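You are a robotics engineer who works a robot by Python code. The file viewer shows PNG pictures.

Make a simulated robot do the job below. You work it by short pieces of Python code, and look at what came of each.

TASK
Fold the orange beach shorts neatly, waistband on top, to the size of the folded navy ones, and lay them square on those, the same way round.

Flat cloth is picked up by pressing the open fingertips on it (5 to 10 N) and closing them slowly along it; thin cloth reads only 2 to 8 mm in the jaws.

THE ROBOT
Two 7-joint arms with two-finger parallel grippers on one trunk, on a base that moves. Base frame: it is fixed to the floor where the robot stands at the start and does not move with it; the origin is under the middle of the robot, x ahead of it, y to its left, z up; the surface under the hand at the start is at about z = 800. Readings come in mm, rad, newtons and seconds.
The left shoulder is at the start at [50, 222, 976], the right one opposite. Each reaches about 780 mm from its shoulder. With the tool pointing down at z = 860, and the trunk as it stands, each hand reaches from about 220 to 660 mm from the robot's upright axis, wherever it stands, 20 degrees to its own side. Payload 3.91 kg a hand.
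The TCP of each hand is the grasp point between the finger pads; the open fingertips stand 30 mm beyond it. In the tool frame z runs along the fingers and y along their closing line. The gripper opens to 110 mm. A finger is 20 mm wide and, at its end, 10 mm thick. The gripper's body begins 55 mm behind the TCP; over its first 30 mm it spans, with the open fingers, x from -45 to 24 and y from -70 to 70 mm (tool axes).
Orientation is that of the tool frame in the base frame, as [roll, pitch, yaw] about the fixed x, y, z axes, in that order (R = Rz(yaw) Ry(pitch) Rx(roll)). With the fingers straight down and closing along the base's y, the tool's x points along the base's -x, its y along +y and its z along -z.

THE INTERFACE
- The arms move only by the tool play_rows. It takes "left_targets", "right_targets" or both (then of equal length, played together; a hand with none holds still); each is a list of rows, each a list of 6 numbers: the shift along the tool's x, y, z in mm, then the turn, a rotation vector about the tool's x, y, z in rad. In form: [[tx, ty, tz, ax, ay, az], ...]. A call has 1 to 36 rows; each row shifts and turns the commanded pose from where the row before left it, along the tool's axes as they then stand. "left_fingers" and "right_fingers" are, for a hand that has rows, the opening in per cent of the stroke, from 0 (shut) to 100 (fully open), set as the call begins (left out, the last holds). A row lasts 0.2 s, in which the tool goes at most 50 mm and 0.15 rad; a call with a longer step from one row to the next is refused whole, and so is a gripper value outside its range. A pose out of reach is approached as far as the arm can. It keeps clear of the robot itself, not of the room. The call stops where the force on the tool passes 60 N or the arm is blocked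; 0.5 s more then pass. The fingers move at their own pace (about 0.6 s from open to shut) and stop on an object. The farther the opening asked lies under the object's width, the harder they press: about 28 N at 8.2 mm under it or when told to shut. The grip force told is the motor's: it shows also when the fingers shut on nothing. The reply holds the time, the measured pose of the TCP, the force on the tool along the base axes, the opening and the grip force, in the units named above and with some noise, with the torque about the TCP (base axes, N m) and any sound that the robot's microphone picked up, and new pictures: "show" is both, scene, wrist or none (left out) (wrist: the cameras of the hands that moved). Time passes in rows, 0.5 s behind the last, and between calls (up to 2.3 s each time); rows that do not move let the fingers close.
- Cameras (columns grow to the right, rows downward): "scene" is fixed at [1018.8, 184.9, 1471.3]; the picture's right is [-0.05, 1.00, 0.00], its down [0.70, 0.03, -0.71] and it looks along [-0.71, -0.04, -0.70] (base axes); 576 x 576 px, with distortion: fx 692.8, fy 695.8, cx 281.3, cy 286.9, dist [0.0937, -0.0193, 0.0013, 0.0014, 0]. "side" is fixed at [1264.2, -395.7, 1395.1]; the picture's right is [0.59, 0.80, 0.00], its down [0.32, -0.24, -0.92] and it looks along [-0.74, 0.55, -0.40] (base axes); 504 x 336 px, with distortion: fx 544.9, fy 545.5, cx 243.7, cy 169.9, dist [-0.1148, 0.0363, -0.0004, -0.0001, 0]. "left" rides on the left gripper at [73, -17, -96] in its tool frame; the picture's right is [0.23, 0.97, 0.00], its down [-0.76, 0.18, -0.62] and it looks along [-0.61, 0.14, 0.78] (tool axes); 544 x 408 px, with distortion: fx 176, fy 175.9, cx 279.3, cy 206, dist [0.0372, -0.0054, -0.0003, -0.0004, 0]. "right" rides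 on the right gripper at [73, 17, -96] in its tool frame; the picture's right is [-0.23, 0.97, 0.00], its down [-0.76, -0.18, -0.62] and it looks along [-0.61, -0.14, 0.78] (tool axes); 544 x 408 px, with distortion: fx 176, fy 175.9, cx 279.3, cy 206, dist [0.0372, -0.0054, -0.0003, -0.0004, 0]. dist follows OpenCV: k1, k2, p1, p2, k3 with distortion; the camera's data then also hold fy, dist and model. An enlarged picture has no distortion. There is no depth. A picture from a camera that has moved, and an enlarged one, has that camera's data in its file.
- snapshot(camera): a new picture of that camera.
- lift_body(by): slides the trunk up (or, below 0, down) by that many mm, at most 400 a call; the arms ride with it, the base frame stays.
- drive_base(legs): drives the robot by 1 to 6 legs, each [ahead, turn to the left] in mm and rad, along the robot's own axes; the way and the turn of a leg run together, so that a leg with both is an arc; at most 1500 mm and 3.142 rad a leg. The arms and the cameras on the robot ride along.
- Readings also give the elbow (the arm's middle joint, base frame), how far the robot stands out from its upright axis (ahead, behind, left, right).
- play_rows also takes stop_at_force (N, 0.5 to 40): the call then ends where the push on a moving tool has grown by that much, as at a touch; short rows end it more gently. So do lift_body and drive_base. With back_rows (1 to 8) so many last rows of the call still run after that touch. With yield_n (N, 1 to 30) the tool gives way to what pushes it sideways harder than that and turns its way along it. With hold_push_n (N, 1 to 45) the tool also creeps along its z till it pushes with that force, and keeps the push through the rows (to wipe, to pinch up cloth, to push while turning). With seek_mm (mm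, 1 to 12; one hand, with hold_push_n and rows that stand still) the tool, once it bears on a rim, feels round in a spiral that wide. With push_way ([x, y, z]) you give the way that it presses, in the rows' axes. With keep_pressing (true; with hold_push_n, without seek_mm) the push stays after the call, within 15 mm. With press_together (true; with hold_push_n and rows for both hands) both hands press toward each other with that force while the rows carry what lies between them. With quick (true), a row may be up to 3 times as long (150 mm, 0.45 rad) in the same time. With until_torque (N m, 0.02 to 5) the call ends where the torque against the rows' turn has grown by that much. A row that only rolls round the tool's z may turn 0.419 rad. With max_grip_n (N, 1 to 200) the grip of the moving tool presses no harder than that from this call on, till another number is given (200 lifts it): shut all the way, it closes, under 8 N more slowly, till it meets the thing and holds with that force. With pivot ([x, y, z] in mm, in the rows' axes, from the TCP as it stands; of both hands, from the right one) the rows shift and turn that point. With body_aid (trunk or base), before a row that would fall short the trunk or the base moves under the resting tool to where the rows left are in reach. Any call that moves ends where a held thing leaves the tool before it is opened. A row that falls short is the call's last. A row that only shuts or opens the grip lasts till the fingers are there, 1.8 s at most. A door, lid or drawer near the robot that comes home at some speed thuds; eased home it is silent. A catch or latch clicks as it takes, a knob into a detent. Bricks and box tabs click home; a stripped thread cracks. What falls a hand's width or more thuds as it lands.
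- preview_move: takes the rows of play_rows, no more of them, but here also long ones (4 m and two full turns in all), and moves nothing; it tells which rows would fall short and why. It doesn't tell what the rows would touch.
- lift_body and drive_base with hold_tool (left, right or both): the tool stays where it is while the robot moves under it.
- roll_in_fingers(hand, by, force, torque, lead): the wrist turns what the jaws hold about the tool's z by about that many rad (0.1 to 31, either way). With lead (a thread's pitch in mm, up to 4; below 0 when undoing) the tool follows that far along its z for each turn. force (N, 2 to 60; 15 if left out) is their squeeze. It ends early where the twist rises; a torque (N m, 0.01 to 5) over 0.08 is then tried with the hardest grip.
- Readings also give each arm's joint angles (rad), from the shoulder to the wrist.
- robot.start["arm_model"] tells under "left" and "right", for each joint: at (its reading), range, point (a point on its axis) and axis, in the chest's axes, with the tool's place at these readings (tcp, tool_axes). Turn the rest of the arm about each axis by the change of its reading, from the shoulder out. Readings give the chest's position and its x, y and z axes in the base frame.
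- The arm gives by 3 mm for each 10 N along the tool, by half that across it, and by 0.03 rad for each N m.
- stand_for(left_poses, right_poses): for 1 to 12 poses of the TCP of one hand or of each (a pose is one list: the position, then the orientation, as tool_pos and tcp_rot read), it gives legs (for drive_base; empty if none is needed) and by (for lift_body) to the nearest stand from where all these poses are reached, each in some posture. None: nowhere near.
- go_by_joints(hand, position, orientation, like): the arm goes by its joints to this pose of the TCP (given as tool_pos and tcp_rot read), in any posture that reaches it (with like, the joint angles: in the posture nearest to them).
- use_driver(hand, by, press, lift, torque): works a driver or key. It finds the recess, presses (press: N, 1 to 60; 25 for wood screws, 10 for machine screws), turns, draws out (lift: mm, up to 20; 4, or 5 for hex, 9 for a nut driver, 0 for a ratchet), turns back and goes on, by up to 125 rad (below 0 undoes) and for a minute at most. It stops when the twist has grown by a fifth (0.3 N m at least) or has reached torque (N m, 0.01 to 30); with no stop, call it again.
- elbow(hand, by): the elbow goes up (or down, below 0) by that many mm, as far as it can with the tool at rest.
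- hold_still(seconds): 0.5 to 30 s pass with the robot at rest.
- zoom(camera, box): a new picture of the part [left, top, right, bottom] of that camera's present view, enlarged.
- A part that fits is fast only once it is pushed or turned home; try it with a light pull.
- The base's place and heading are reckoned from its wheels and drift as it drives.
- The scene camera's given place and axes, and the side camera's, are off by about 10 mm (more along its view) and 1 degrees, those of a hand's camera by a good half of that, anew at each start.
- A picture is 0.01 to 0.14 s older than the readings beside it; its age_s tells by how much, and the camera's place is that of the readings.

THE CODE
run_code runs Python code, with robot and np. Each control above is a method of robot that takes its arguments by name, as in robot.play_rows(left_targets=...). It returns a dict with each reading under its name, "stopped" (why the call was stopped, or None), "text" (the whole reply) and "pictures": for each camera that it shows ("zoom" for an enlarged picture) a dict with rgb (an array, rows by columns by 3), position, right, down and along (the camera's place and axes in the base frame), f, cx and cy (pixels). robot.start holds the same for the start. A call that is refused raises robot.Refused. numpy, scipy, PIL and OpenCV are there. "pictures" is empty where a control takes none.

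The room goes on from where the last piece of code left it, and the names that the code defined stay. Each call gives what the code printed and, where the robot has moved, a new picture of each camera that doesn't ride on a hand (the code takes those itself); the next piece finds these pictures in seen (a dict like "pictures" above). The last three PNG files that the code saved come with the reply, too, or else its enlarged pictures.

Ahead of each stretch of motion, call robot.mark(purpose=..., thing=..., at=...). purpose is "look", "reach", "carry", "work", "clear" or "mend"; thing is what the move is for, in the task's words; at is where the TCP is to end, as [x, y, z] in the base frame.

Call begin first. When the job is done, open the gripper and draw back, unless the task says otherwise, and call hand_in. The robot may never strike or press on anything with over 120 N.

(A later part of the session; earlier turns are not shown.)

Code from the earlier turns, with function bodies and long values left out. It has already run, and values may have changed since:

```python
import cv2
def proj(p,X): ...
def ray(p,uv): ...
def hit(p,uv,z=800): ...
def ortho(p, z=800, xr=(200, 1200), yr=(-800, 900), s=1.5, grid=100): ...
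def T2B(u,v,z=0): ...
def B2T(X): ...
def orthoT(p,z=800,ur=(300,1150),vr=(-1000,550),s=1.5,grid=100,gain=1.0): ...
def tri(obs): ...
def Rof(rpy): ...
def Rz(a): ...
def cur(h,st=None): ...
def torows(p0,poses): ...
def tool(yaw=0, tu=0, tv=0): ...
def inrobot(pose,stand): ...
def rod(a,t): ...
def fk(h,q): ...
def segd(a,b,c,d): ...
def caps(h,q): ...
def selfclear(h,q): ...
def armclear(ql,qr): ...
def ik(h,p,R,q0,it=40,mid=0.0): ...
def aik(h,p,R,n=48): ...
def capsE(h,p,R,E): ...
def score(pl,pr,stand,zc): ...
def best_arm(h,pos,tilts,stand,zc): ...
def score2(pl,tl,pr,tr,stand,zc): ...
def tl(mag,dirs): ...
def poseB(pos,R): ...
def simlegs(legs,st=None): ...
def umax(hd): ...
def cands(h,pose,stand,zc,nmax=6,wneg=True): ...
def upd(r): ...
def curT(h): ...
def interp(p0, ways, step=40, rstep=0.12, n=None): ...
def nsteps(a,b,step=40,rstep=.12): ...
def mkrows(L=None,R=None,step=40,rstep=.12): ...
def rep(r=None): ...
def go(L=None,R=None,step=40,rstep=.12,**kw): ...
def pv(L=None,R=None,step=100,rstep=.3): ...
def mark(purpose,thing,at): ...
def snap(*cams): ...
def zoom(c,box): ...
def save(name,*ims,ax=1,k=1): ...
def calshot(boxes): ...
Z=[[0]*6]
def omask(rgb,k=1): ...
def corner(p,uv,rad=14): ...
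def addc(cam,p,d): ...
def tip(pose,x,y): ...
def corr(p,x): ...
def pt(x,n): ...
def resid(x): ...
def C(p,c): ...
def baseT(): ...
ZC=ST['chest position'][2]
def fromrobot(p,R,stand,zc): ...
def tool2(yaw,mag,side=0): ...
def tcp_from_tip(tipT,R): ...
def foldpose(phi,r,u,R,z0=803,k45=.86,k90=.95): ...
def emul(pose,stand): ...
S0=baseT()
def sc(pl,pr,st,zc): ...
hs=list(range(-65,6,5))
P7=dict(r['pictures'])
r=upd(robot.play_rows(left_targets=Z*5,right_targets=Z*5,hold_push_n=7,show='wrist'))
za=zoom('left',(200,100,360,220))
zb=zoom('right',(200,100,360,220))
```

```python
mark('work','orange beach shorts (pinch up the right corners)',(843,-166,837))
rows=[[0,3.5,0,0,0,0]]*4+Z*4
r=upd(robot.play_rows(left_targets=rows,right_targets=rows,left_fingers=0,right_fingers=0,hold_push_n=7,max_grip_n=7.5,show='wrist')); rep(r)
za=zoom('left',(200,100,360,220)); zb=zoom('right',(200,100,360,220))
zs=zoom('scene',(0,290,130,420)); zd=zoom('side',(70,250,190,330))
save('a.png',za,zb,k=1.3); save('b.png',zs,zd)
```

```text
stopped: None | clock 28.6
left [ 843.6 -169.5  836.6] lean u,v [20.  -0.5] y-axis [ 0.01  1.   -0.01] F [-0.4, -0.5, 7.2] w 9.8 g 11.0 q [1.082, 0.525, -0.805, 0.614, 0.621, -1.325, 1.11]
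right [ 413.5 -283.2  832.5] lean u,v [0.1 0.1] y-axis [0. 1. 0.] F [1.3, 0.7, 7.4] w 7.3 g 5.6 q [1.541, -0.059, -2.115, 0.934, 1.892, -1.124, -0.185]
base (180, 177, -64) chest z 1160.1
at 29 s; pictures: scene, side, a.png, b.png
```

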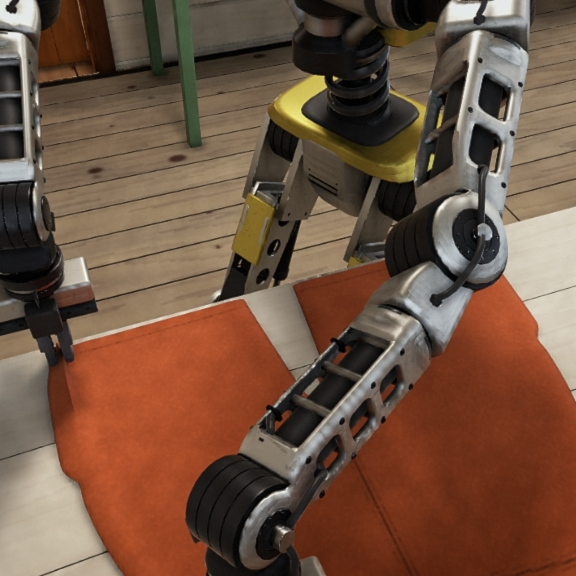

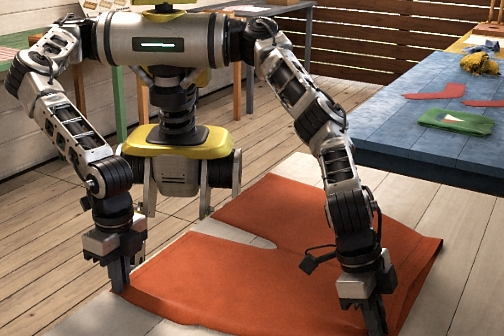

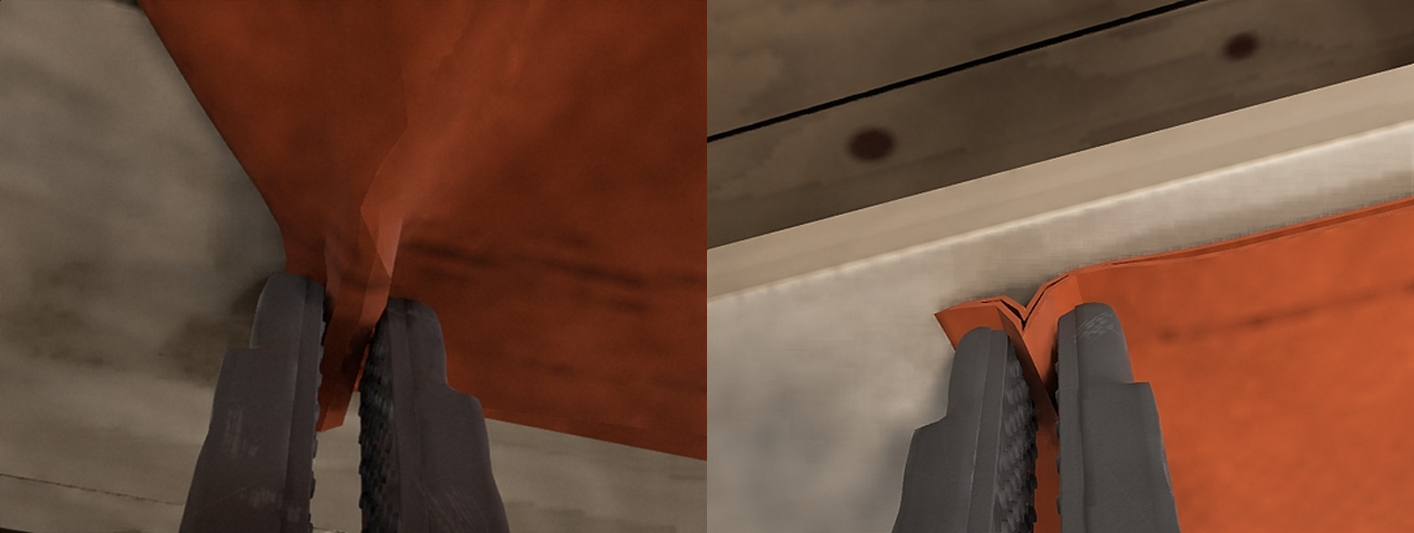

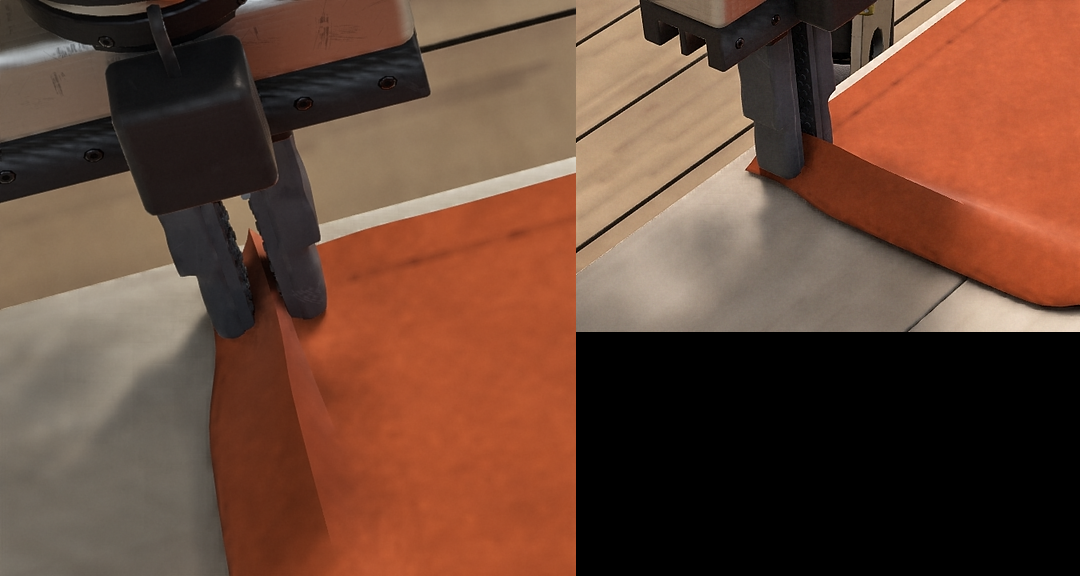

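```python
r=upd(robot.play_rows(left_targets=Z*3,right_targets=Z*3,left_fingers=0,right_fingers=0,max_grip_n=35)); rep(r)
RW,RH,UW,UH=156,271,854,413
def fp(a,tu=None):
    tu=20+min(a,90)/90*10 if tu is None else tu
    return (foldpose(np.radians(a),RW,UW,tool(0,tu,-10*min(a,90)/90),z0=808),foldpose(np.radians(a),RH,UH,tool(),z0=803+a/30))
mark('work','orange beach shorts (fold the right half onto the left)',(413,261,840))
ps=[fp(a) for a in (12,25,40,55)]
print([p[0][0].round() for p in ps],[p[1][0].round() for p in ps])
r=go([p[0] for p in ps],[p[1] for p in ps],step=25,show='wrist')
P8=dict(r['pictures'])
save('a.png',P8['left'],P8['right'],k=1.4)
```

```text
stopped: None | clock 29.4
left [ 843.6 -169.6  836.6] lean u,v [19.9 -0.3] y-axis [ 0.01  1.   -0.  ] F [-0.3, -1.1, 6.8] w 8.8 g 26.2 q [1.087, 0.522, -0.805, 0.602, 0.621, -1.325, 1.103]
right [ 413.5 -283.2  832.5] lean u,v [0.1 0.1] y-axis [0. 1. 0.] F [1.4, 0.7, 6.8] w 7.3 g 5.2 q [1.541, -0.059, -2.115, 0.934, 1.892, -1.124, -0.185]
base (180, 177, -64) chest z 1160.1
[array([ 843., -153.,  866.]), array([ 842., -135.,  894.]), array([ 842., -111.,  922.]), array([841., -85., 947.])] [array([ 413., -259.,  886.]), array([ 413., -229.,  936.]), array([ 413., -190.,  986.]), array([ 413., -146., 1029.])]
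stopped: None | clock 32.3
left [841.7 -84.  942.5] lean u,v [25.8 -5.6] y-axis [ 0.02  0.99 -0.1 ] F [-0.2, -1.7, -1.4] w 8.8 g 25.7 q [0.857, 0.974, -0.642, 1.429, 0.73, -1.583, 1.293]
right [ 413.2 -145.1 1024.4] lean u,v [-0.2 -0.4] y-axis [-0.01  1.   -0.01] F [1.5, -1.1, -1.9] w 7.0 g 5.0 q [2.009, -0.012, -1.887, 1.504, 2.039, -1.316, 0.262]
base (180, 177, -64) chest z 1159.5
at 32 s; pictures: scene, side, a.png
```

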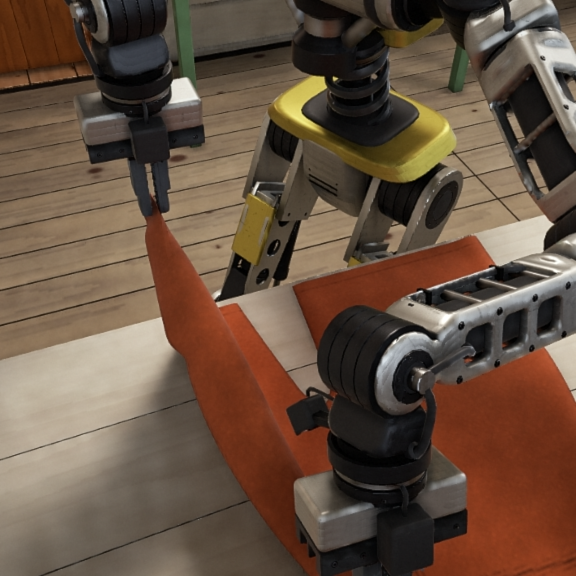

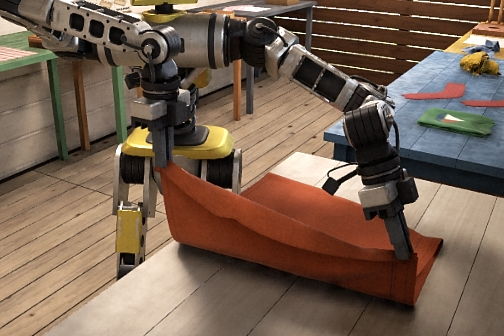

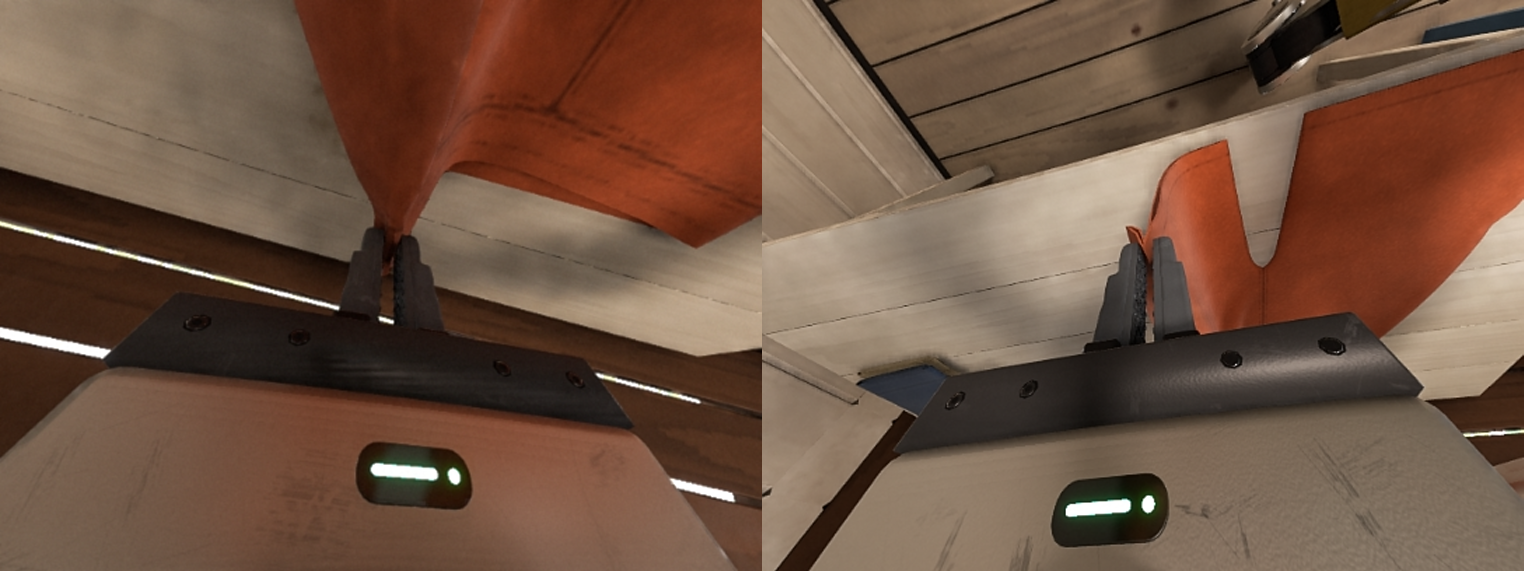

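```python
r=upd(robot.play_rows(right_targets=Z*2,right_fingers=0,max_grip_n=35)); rep(r)
ps=[fp(a) for a in (70,85,100)]
print([p[0][0].round() for p in ps],[p[1][0].round() for p in ps])
r=go([p[0] for p in ps],[p[1] for p in ps],step=25,show='wrist')
P8=dict(r['pictures'])
save('a.png',P8['left'],P8['right'],k=1.4)
S0=baseT()
L=[];R=[]
for hd in (-55,-45,-35,-25,-18,-12):
    st=(S0[0],S0[1],hd); L.append(emul(curT('left'),st));R.append(emul(curT('right'),st))
for a in (110,120,130,140,150,160,170,180):
    pl,pr=fp(a); L.append(emul(pl,st));R.append(emul(pr,st))
pv(L,R,step=400,rstep=1)
```

```text
stopped: None | clock 33.6
left [841.6 -84.4 942.2] lean u,v [25.9 -5.6] y-axis [ 0.02  0.99 -0.1 ] F [-0.8, -1.3, -1.1] w 8.8 g 25.4 q [0.857, 0.974, -0.644, 1.428, 0.728, -1.583, 1.292]
right [ 413.2 -145.5 1024.2] lean u,v [-0.2 -0.3] y-axis [-0.01  1.   -0.01] F [1.4, -1.1, -1.8] w 7.0 g 5.1 q [2.007, -0.012, -1.887, 1.503, 2.04, -1.316, 0.26]
base (180, 177, -64) chest z 1159.5
[array([840., -54., 966.]), array([839., -18., 979.]), array([839.,  20., 976.])] [array([ 413.,  -93., 1065.]), array([ 413.,  -32., 1089.]), array([ 413.,   34., 1083.])]
stopped: None | clock 36.0
left [838.6  20.1 974.9] lean u,v [29.8 -9.8] y-axis [ 0.05  0.98 -0.17] F [-0.2, -1.2, -1.9] w 8.8 g 24.9 q [0.503, 1.503, -0.531, 1.827, 1.007, -1.309, 1.473]
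right [ 413.5   33.4 1083.7] lean u,v [0. 0.] y-axis [0. 1. 0.] F [1.0, -0.3, -0.3] w 7.0 g 5.1 q [2.246, -0.25, -1.651, 1.634, 2.227, -1.312, 0.656]
base (180, 177, -64) chest z 1159.4
every row is in reach
at 37 s; pictures: scene, side, a.png
```

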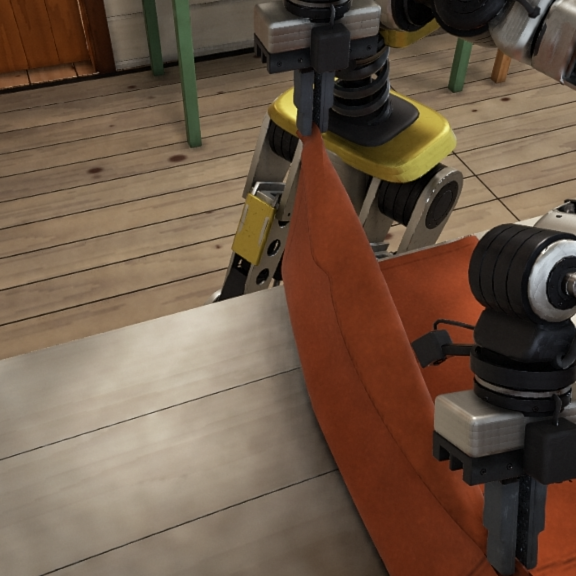

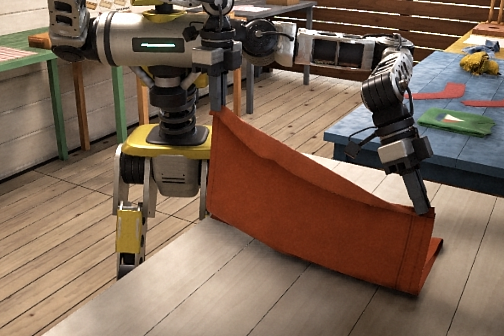

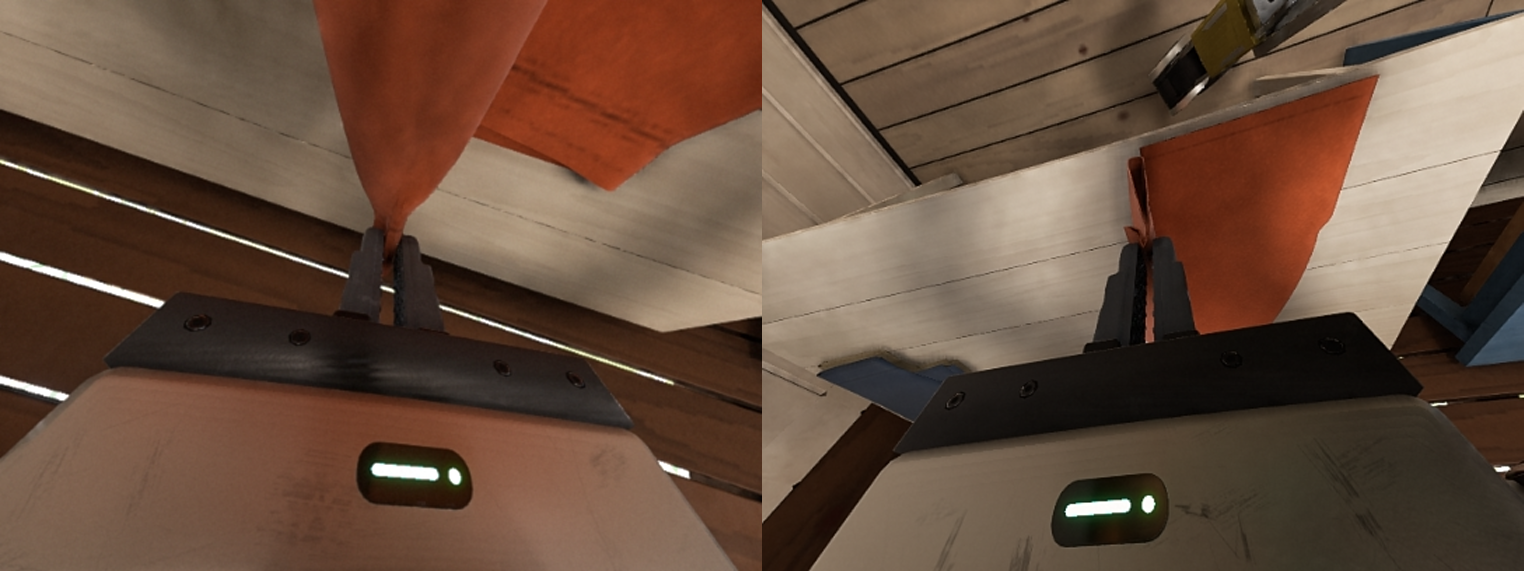

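```python
zn2=zoom('right',(20,225,150,322))
before=(curT('left')[0],curT('right')[0])
r=upd(robot.drive_base(legs=[[0,np.radians(-12-baseT()[2])]],hold_tool='both')); rep(r); print(r['text'][:200])
P9=snap('left','right')
save('a.png',P9['left'],P9['right'],k=1.4)
save('b.png',np.clip(zn2['rgb']*1.5,0,255).astype(np.uint8),orthoT(C(zn2,'right'),830,ur=(600,1000),vr=(-900,-450),s=1,grid=50,gain=1.6))
```

```text
stopped: None | clock 46.1
left [835.6   4.4 975. ] lean u,v [ 29.7 -10.1] y-axis [ 0.06  0.98 -0.17] F [-0.8, -0.1, -1.5] w 8.8 g 25.4 q [1.379, -0.211, -0.941, 0.482, 0.621, -1.201, 0.84]
right [ 410.2   27.6 1083.8] lean u,v [-0.1  0.1] y-axis [0.03 1.   0.  ] F [1.9, 1.0, -1.7] w 7.0 g 4.7 q [2.482, 0.548, -1.976, 2.302, 2.258, -1.215, 1.253]
base (173, 173, -14) chest z 1158.7
clock: 46.1
left_tool_pos: [769.7, 325.2, 975.0]
left_tcp_rot: [-2.95, 0.522, -2.716]
left_force: [-0.8, -0.1, -1.5]
left_ft_torque: [-0.01, -0.14, 0.01]
left_width: 8.8
left_grip_force: 25.4
left_joi
at 47 s; pictures: scene, side, a.png, b.png
```

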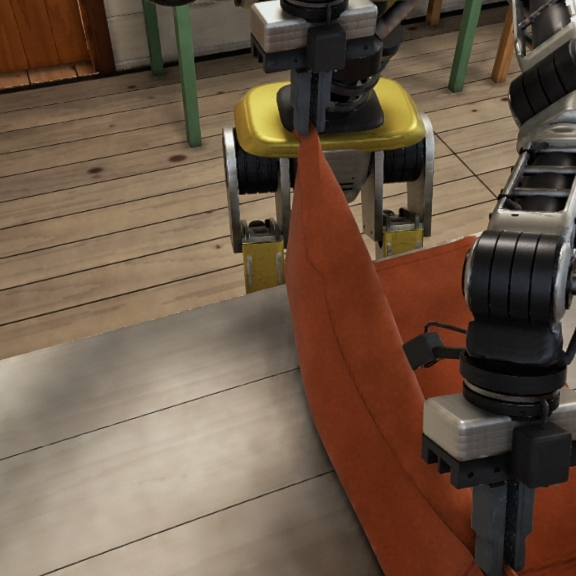

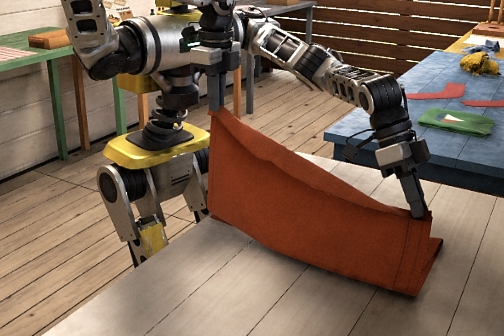

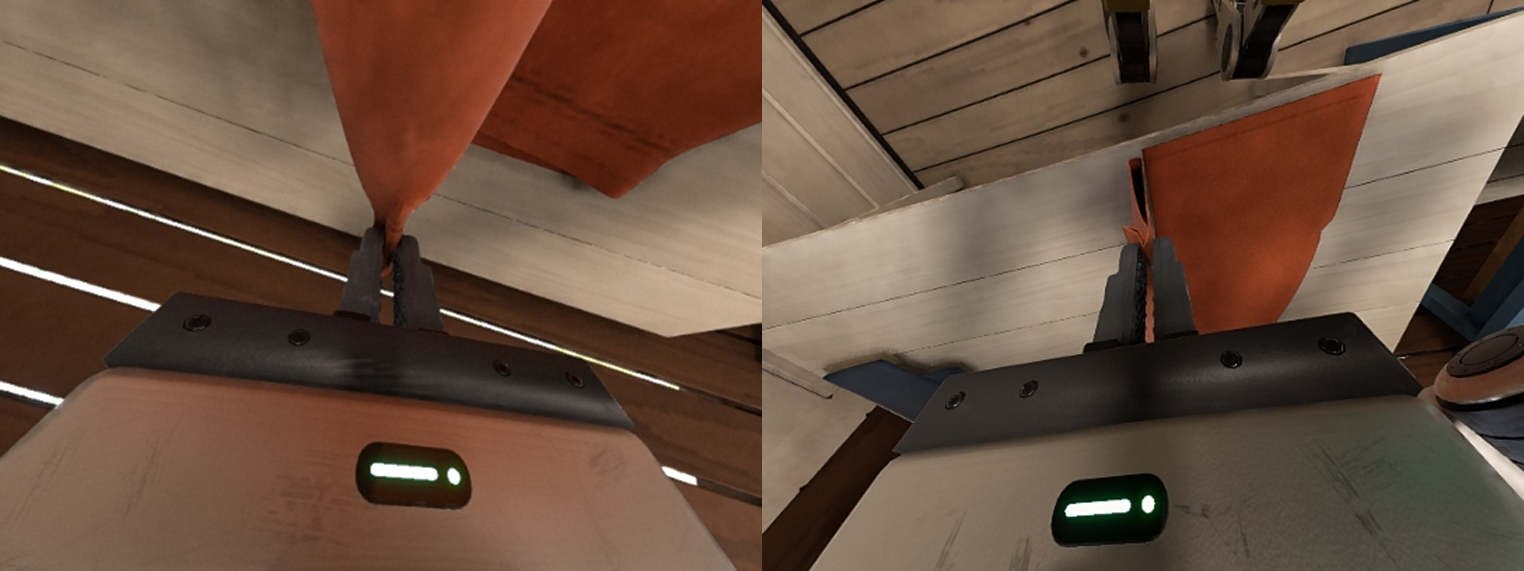

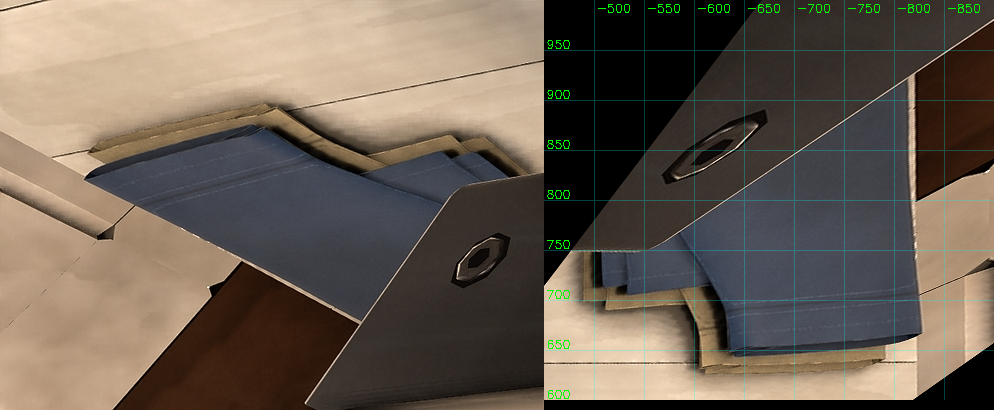

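```python
pr=C(P9['right'],'right');pl=C(P9['left'],'left')
c=corner(pr,(441,53)); print('Lo',B2T(hit(pr,[c],803)).round(1))
c=corner(pl,(440,141)); print('waistL',[B2T(hit(pl,[c],z)).round(1) for z in (803,810,816)])
zl=zoom('left',(340,60,520,195))
save('a.png',orthoT(C(zl,'left'),808,ur=(740,920),vr=(60,260),s=.35,grid=20,gain=1.3),orthoT(pr,803,ur=(360,700),vr=(-40,360),s=.66,grid=50))
ps=[fp(a) for a in (110,120,130,140,150,160,170,180)]
pv([p[0] for p in ps],[p[1] for p in ps])
print([p[0][0].round() for p in ps],[p[1][0].round() for p in ps])
```

```text
Lo [[395.7 302.7 803. ]]
waistL [array([[882.8, 181.8, 803. ]]), array([[877.9, 176.2, 810. ]]), array([[873.7, 171.5, 816. ]])]
every row is in reach
[array([839.,  43., 965.]), array([839.,  64., 953.]), array([839.,  82., 937.]), array([839.,  99., 921.]), array([839., 114., 902.]), array([839., 127., 882.]), array([839., 141., 859.]), array([839., 151., 834.])] [array([ 413.,   73., 1066.]), array([ 413.,  110., 1044.]), array([ 413.,  141., 1018.]), array([413., 170., 989.]), array([413., 197., 958.]), array([413., 219., 922.]), array([413., 244., 883.]), array([413., 261., 839.])]
at 48 s; pictures: scene, side, a.png
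```

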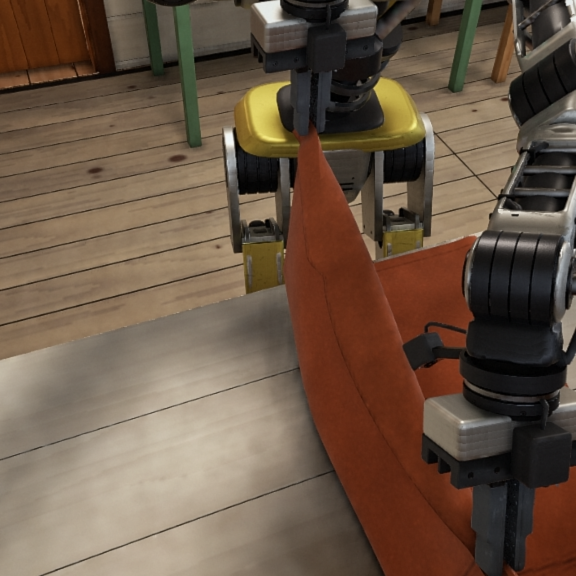

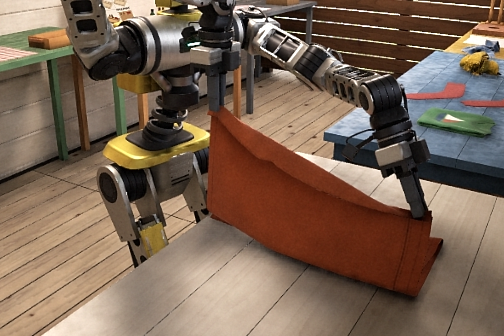

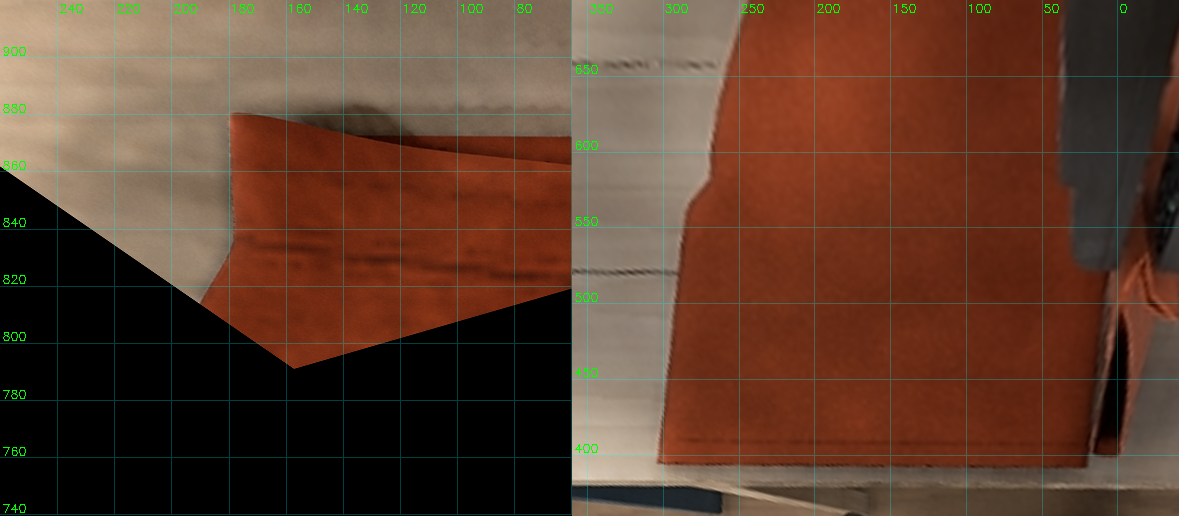

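```python
VC=-13.; RW,RH,UW,UH=146,269,856,413
def fp2(a):
    f=(a-100)/80
    return (foldpose(np.radians(a),RW+8*(1-f),UW,tool(0,30-2*f,-10-5*f),z0=810+9*f),foldpose(np.radians(a),RH,UH,tool(),z0=806+6*f))
ps=[fp2(a) for a in (112,125,140,155,168,180)]
pv([p[0] for p in ps],[p[1] for p in ps])
print([p[0][0].round() for p in ps],[p[1][0].round() for p in ps])
r=go([p[0] for p in ps[:4]],[p[1] for p in ps[:4]],step=25,show='wrist')
P10=dict(r['pictures'])
save('a.png',P10['left'],P10['right'],k=1.4)
```

```text
every row is in reach
[array([841.,  44., 964.]), array([841.,  69., 947.]), array([842.,  93., 924.]), array([842., 114., 898.]), array([842., 129., 872.]), array([842., 140., 845.])] [array([ 413.,   77., 1061.]), array([ 413.,  122., 1031.]), array([413., 166., 989.]), array([413., 204., 942.]), array([413., 234., 894.]), array([413., 256., 842.])]
stopped: None | clock 50.5
left [842.  114.  898.5] lean u,v [ 28.2 -13.1] y-axis [ 0.06  0.97 -0.23] F [-1.0, -1.3, -0.9] w 8.8 g 25.5 q [1.079, 0.18, -0.89, 0.988, 0.642, -1.21, 0.834]
right [413.5 204.2 940.8] lean u,v [-0.1 -0.1] y-axis [ 0.  1. -0.] F [2.7, 0.3, 1.3] w 7.0 g 4.9 q [2.22, -0.269, -2.025, 1.99, 2.047, -0.815, 1.682]
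base (173, 173, -14) chest z 1158.8
at 51 s; pictures: scene, side, a.png
```

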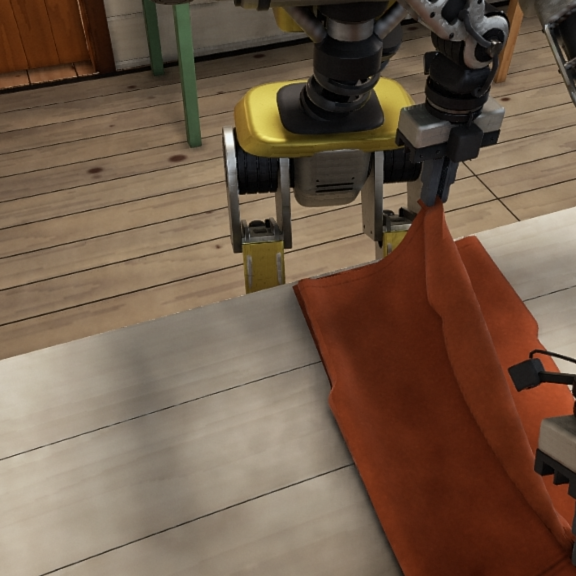

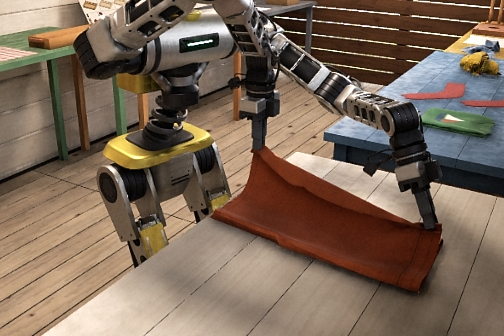

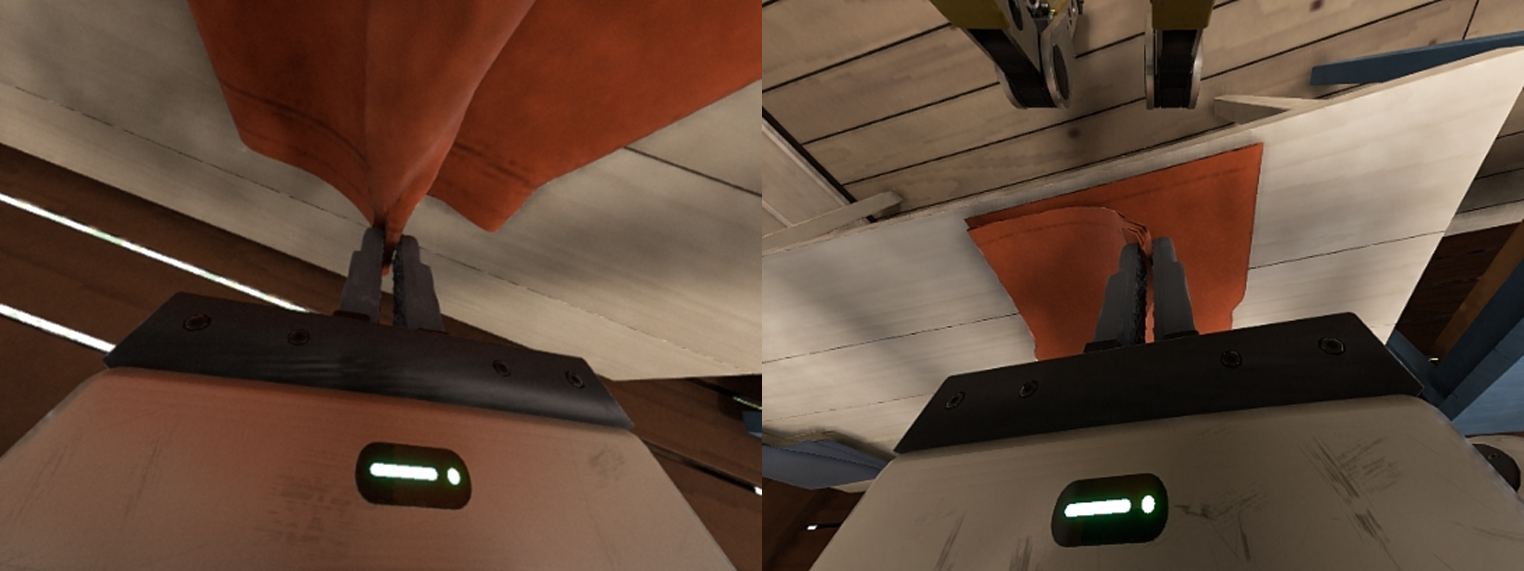

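```python
r=go([p[0] for p in ps[4:]],[p[1] for p in ps[4:]],step=20,show='wrist')
P10=dict(r['pictures']); P10.update(snap('scene','side'))
save('a.png',P10['left'],P10['right'],k=1.4)
zs=zoom('scene',(280,200,576,496)); zd=zoom('side',(200,150,460,323))
save('b.png',zs,cv2.resize(zd['rgb'],None,fx=1.6,fy=1.6))
save('c.png',orthoT(C(P10['scene'],'scene'),806,ur=(360,920),vr=(-80,360),s=.9,grid=50),orthoT(C(zd,'side'),806,ur=(360,920),vr=(-80,360),s=.9,grid=50))
```

```text
stopped: None | clock 52.7
left [841.3 140.  844.6] lean u,v [ 28.  -14.3] y-axis [ 0.06  0.97 -0.25] F [-1.2, -0.8, 1.2] w 8.8 g 25.5 q [0.979, 0.23, -0.887, 0.976, 0.648, -1.08, 0.794]
right [413.  255.8 842.9] lean u,v [ 0.  -0.2] y-axis [-0.  1. -0.] F [4.8, 0.1, 1.6] w 7.3 g 5.2 q [1.7, -0.401, -2.066, 1.731, 1.613, -1.018, 1.852]
base (173, 173, -14) chest z 1159.2
at 53 s; pictures: scene, side, a.png, b.png, c.png
```

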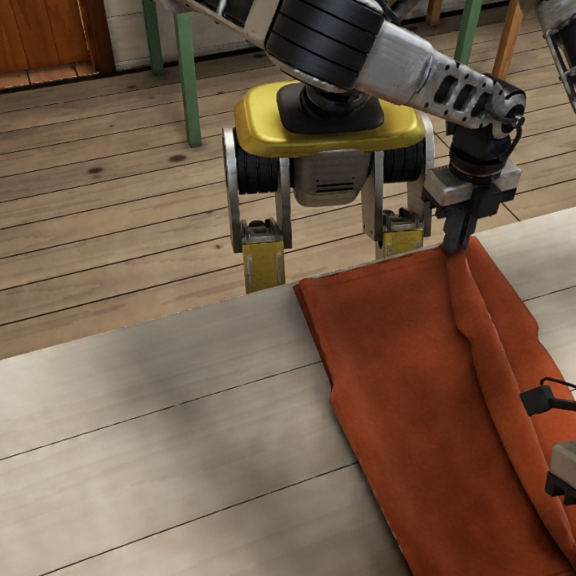

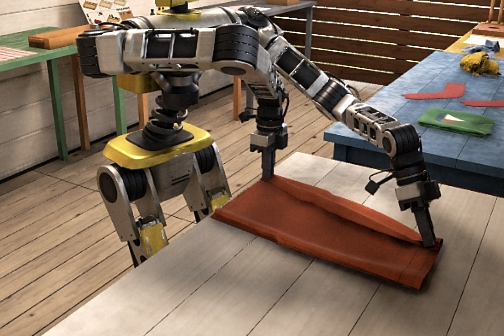

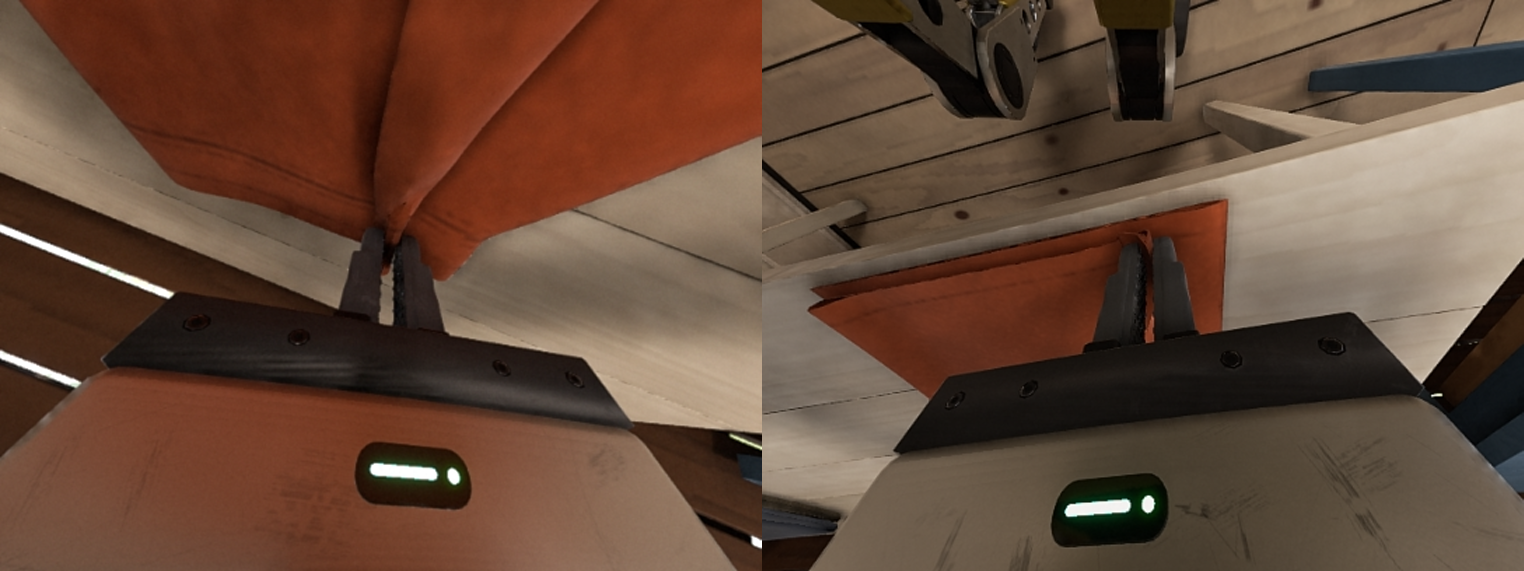

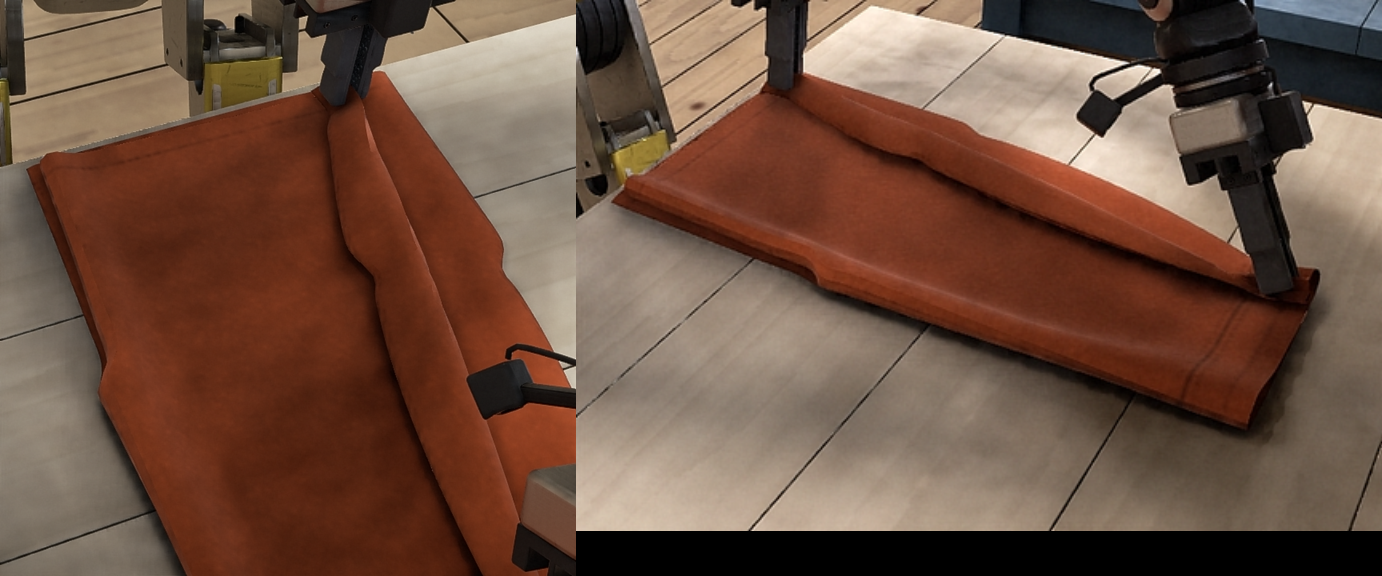

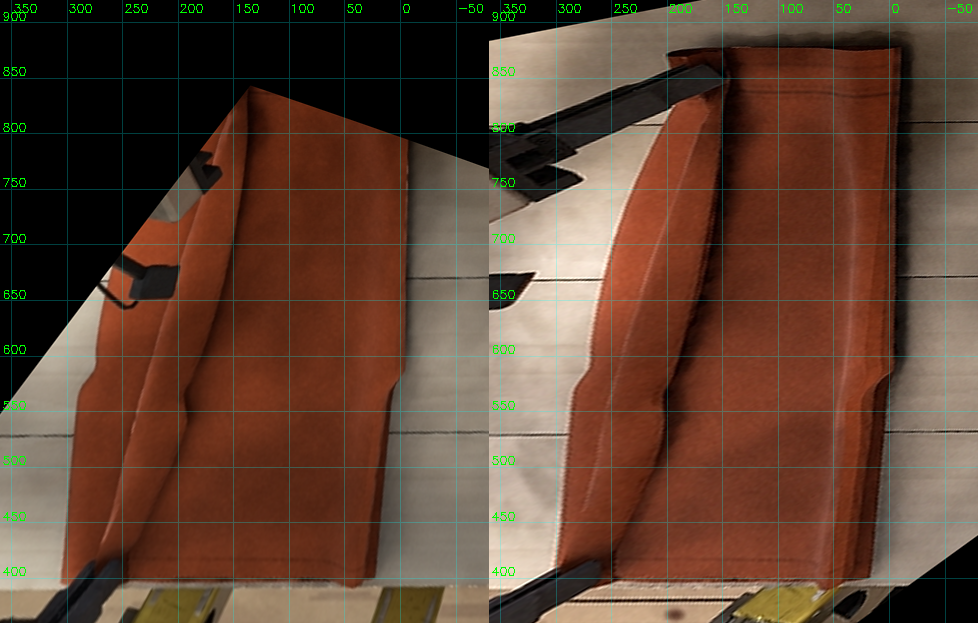

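```python
mark('clear','orange beach shorts',(413,256,843))
r=upd(robot.play_rows(left_targets=Z*3,right_targets=Z*3,left_fingers=60,right_fingers=60,show='wrist')); rep(r)
P11=dict(r['pictures']); P11.update(snap('scene','side'))
save('a.png',P11['left'],P11['right'],k=1.4)
zs=zoom('scene',(280,200,576,496)); zd=zoom('side',(200,150,460,323))
save('b.png',zs,cv2.resize(zd['rgb'],None,fx=1.6,fy=1.6))
```

```text
stopped: None | clock 53.8
left [841.4 139.8 845.7] lean u,v [ 28.1 -14.4] y-axis [ 0.06  0.97 -0.25] F [-0.4, -3.0, 2.0] w 65.1 g 0.0 q [0.979, 0.23, -0.887, 0.977, 0.648, -1.08, 0.794]
right [411.9 256.1 842.8] lean u,v [0.3 0.2] y-axis [-0.01  1.    0.  ] F [2.4, 1.1, 0.4] w 66.1 g 0.1 q [1.702, -0.4, -2.066, 1.74, 1.602, -1.009, 1.862]
base (173, 173, -14) chest z 1159.1
at 54 s; pictures: scene, side, a.png, b.png
```

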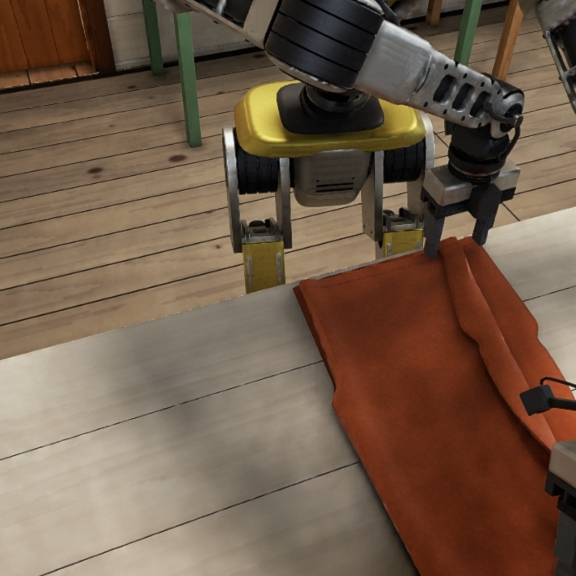

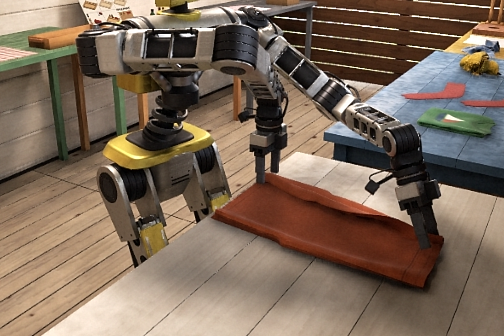

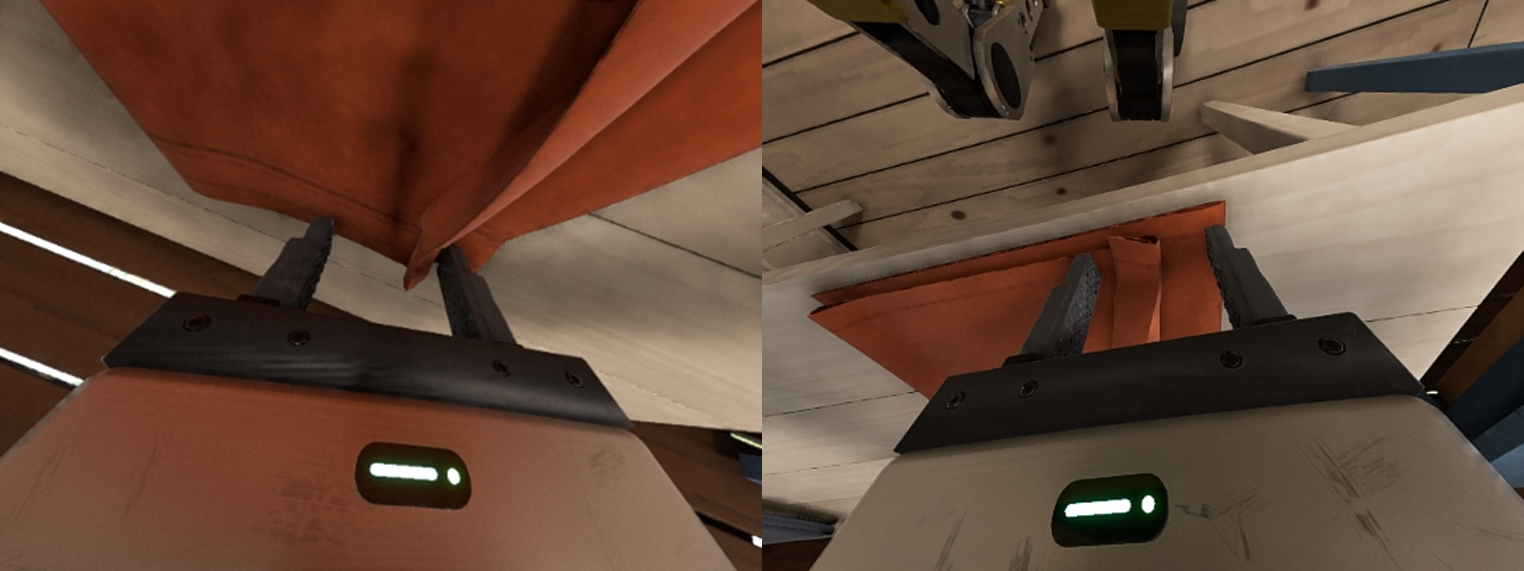

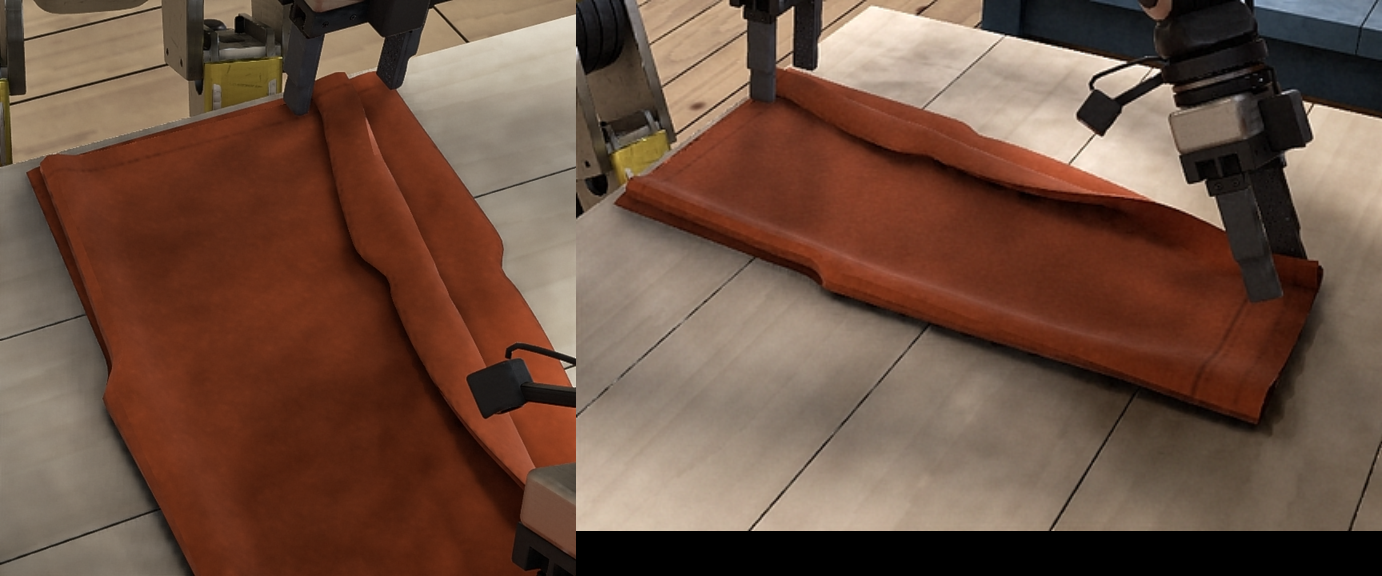

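```python
def atpoint(ptT,R,loc): return (np.array(ptT,float)-R@np.array(loc,float),R)
loc=(0,-38,30)
for h in ('left','right'):
    p,R=curT(h); print(h,(p+R@loc).round(1))
Rw=[atpoint((413,222+88*t,811+1.5*t),tool(0,0,22*t),loc) for t in (0.05,.25,.5,.75,1)]
Lw=[atpoint((853,98+95*t,828-4*t),tool(0,28,-14.4+14.4*min(1,t*2.5)),loc) for t in (0.05,.25,.5,.75,1)]
print([w[0].round() for w in Rw],[w[0].round() for w in Lw])
pv(Lw,Rw)
```

```text
left [853.1  95.6 829.7]
right [412.3 218.2 812.7]
[array([413., 264., 842.]), array([413., 279., 845.]), array([413., 298., 848.]), array([413., 316., 852.]), array([413., 334., 855.])] [array([841., 146., 846.]), array([840., 162., 850.]), array([839., 184., 852.]), array([839., 207., 851.]), array([839., 231., 850.])]
every row is in reach
at 54 s; pictures: scene, side
```

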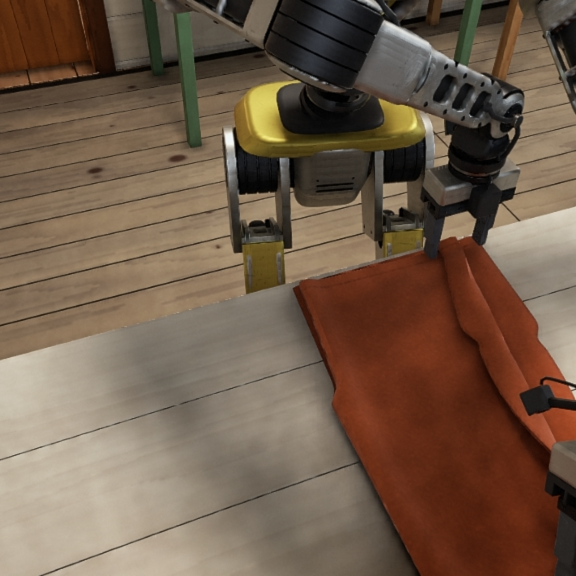

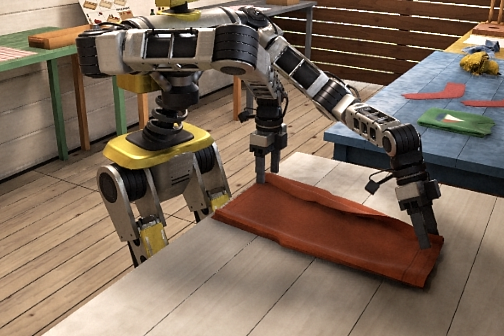

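```python
Lw=[atpoint((853,97+90*t,834),tool(0,28,-3 if t<.1 else 0),loc) for t in (0.0,.25,.5,.75,1)]
mark('work','orange beach shorts (brush the turned-back side seam flat)',(413,334,855))
r=go(Lw,Rw,step=9,rstep=.06,show='wrist')
P11=dict(r['pictures']); P11.update(snap('scene','side'))
save('a.png',P11['left'],P11['right'],k=1.4)
zs=zoom('scene',(280,200,576,496)); zd=zoom('side',(200,150,460,323))
save('b.png',zs,cv2.resize(zd['rgb'],None,fx=1.6,fy=1.6))
```

```text
stopped: None | clock 57.7
left [838.8 225.7 858.4] lean u,v [27.9 -0.2] y-axis [ 0.  1. -0.] F [-0.3, -1.3, -1.3] w 65.5 g 0.1 q [1.004, 0.393, -0.965, 1.134, 0.599, -1.302, 0.827]
right [413.9 334.5 854.3] lean u,v [-0.  21.7] y-axis [0.   0.93 0.37] F [1.7, 0.1, 0.3] w 66.1 g 0.0 q [1.372, -0.297, -1.88, 1.698, 1.237, -0.986, 1.861]
base (173, 173, -14) chest z 1158.8
at 58 s; pictures: scene, side, a.png, b.png
```

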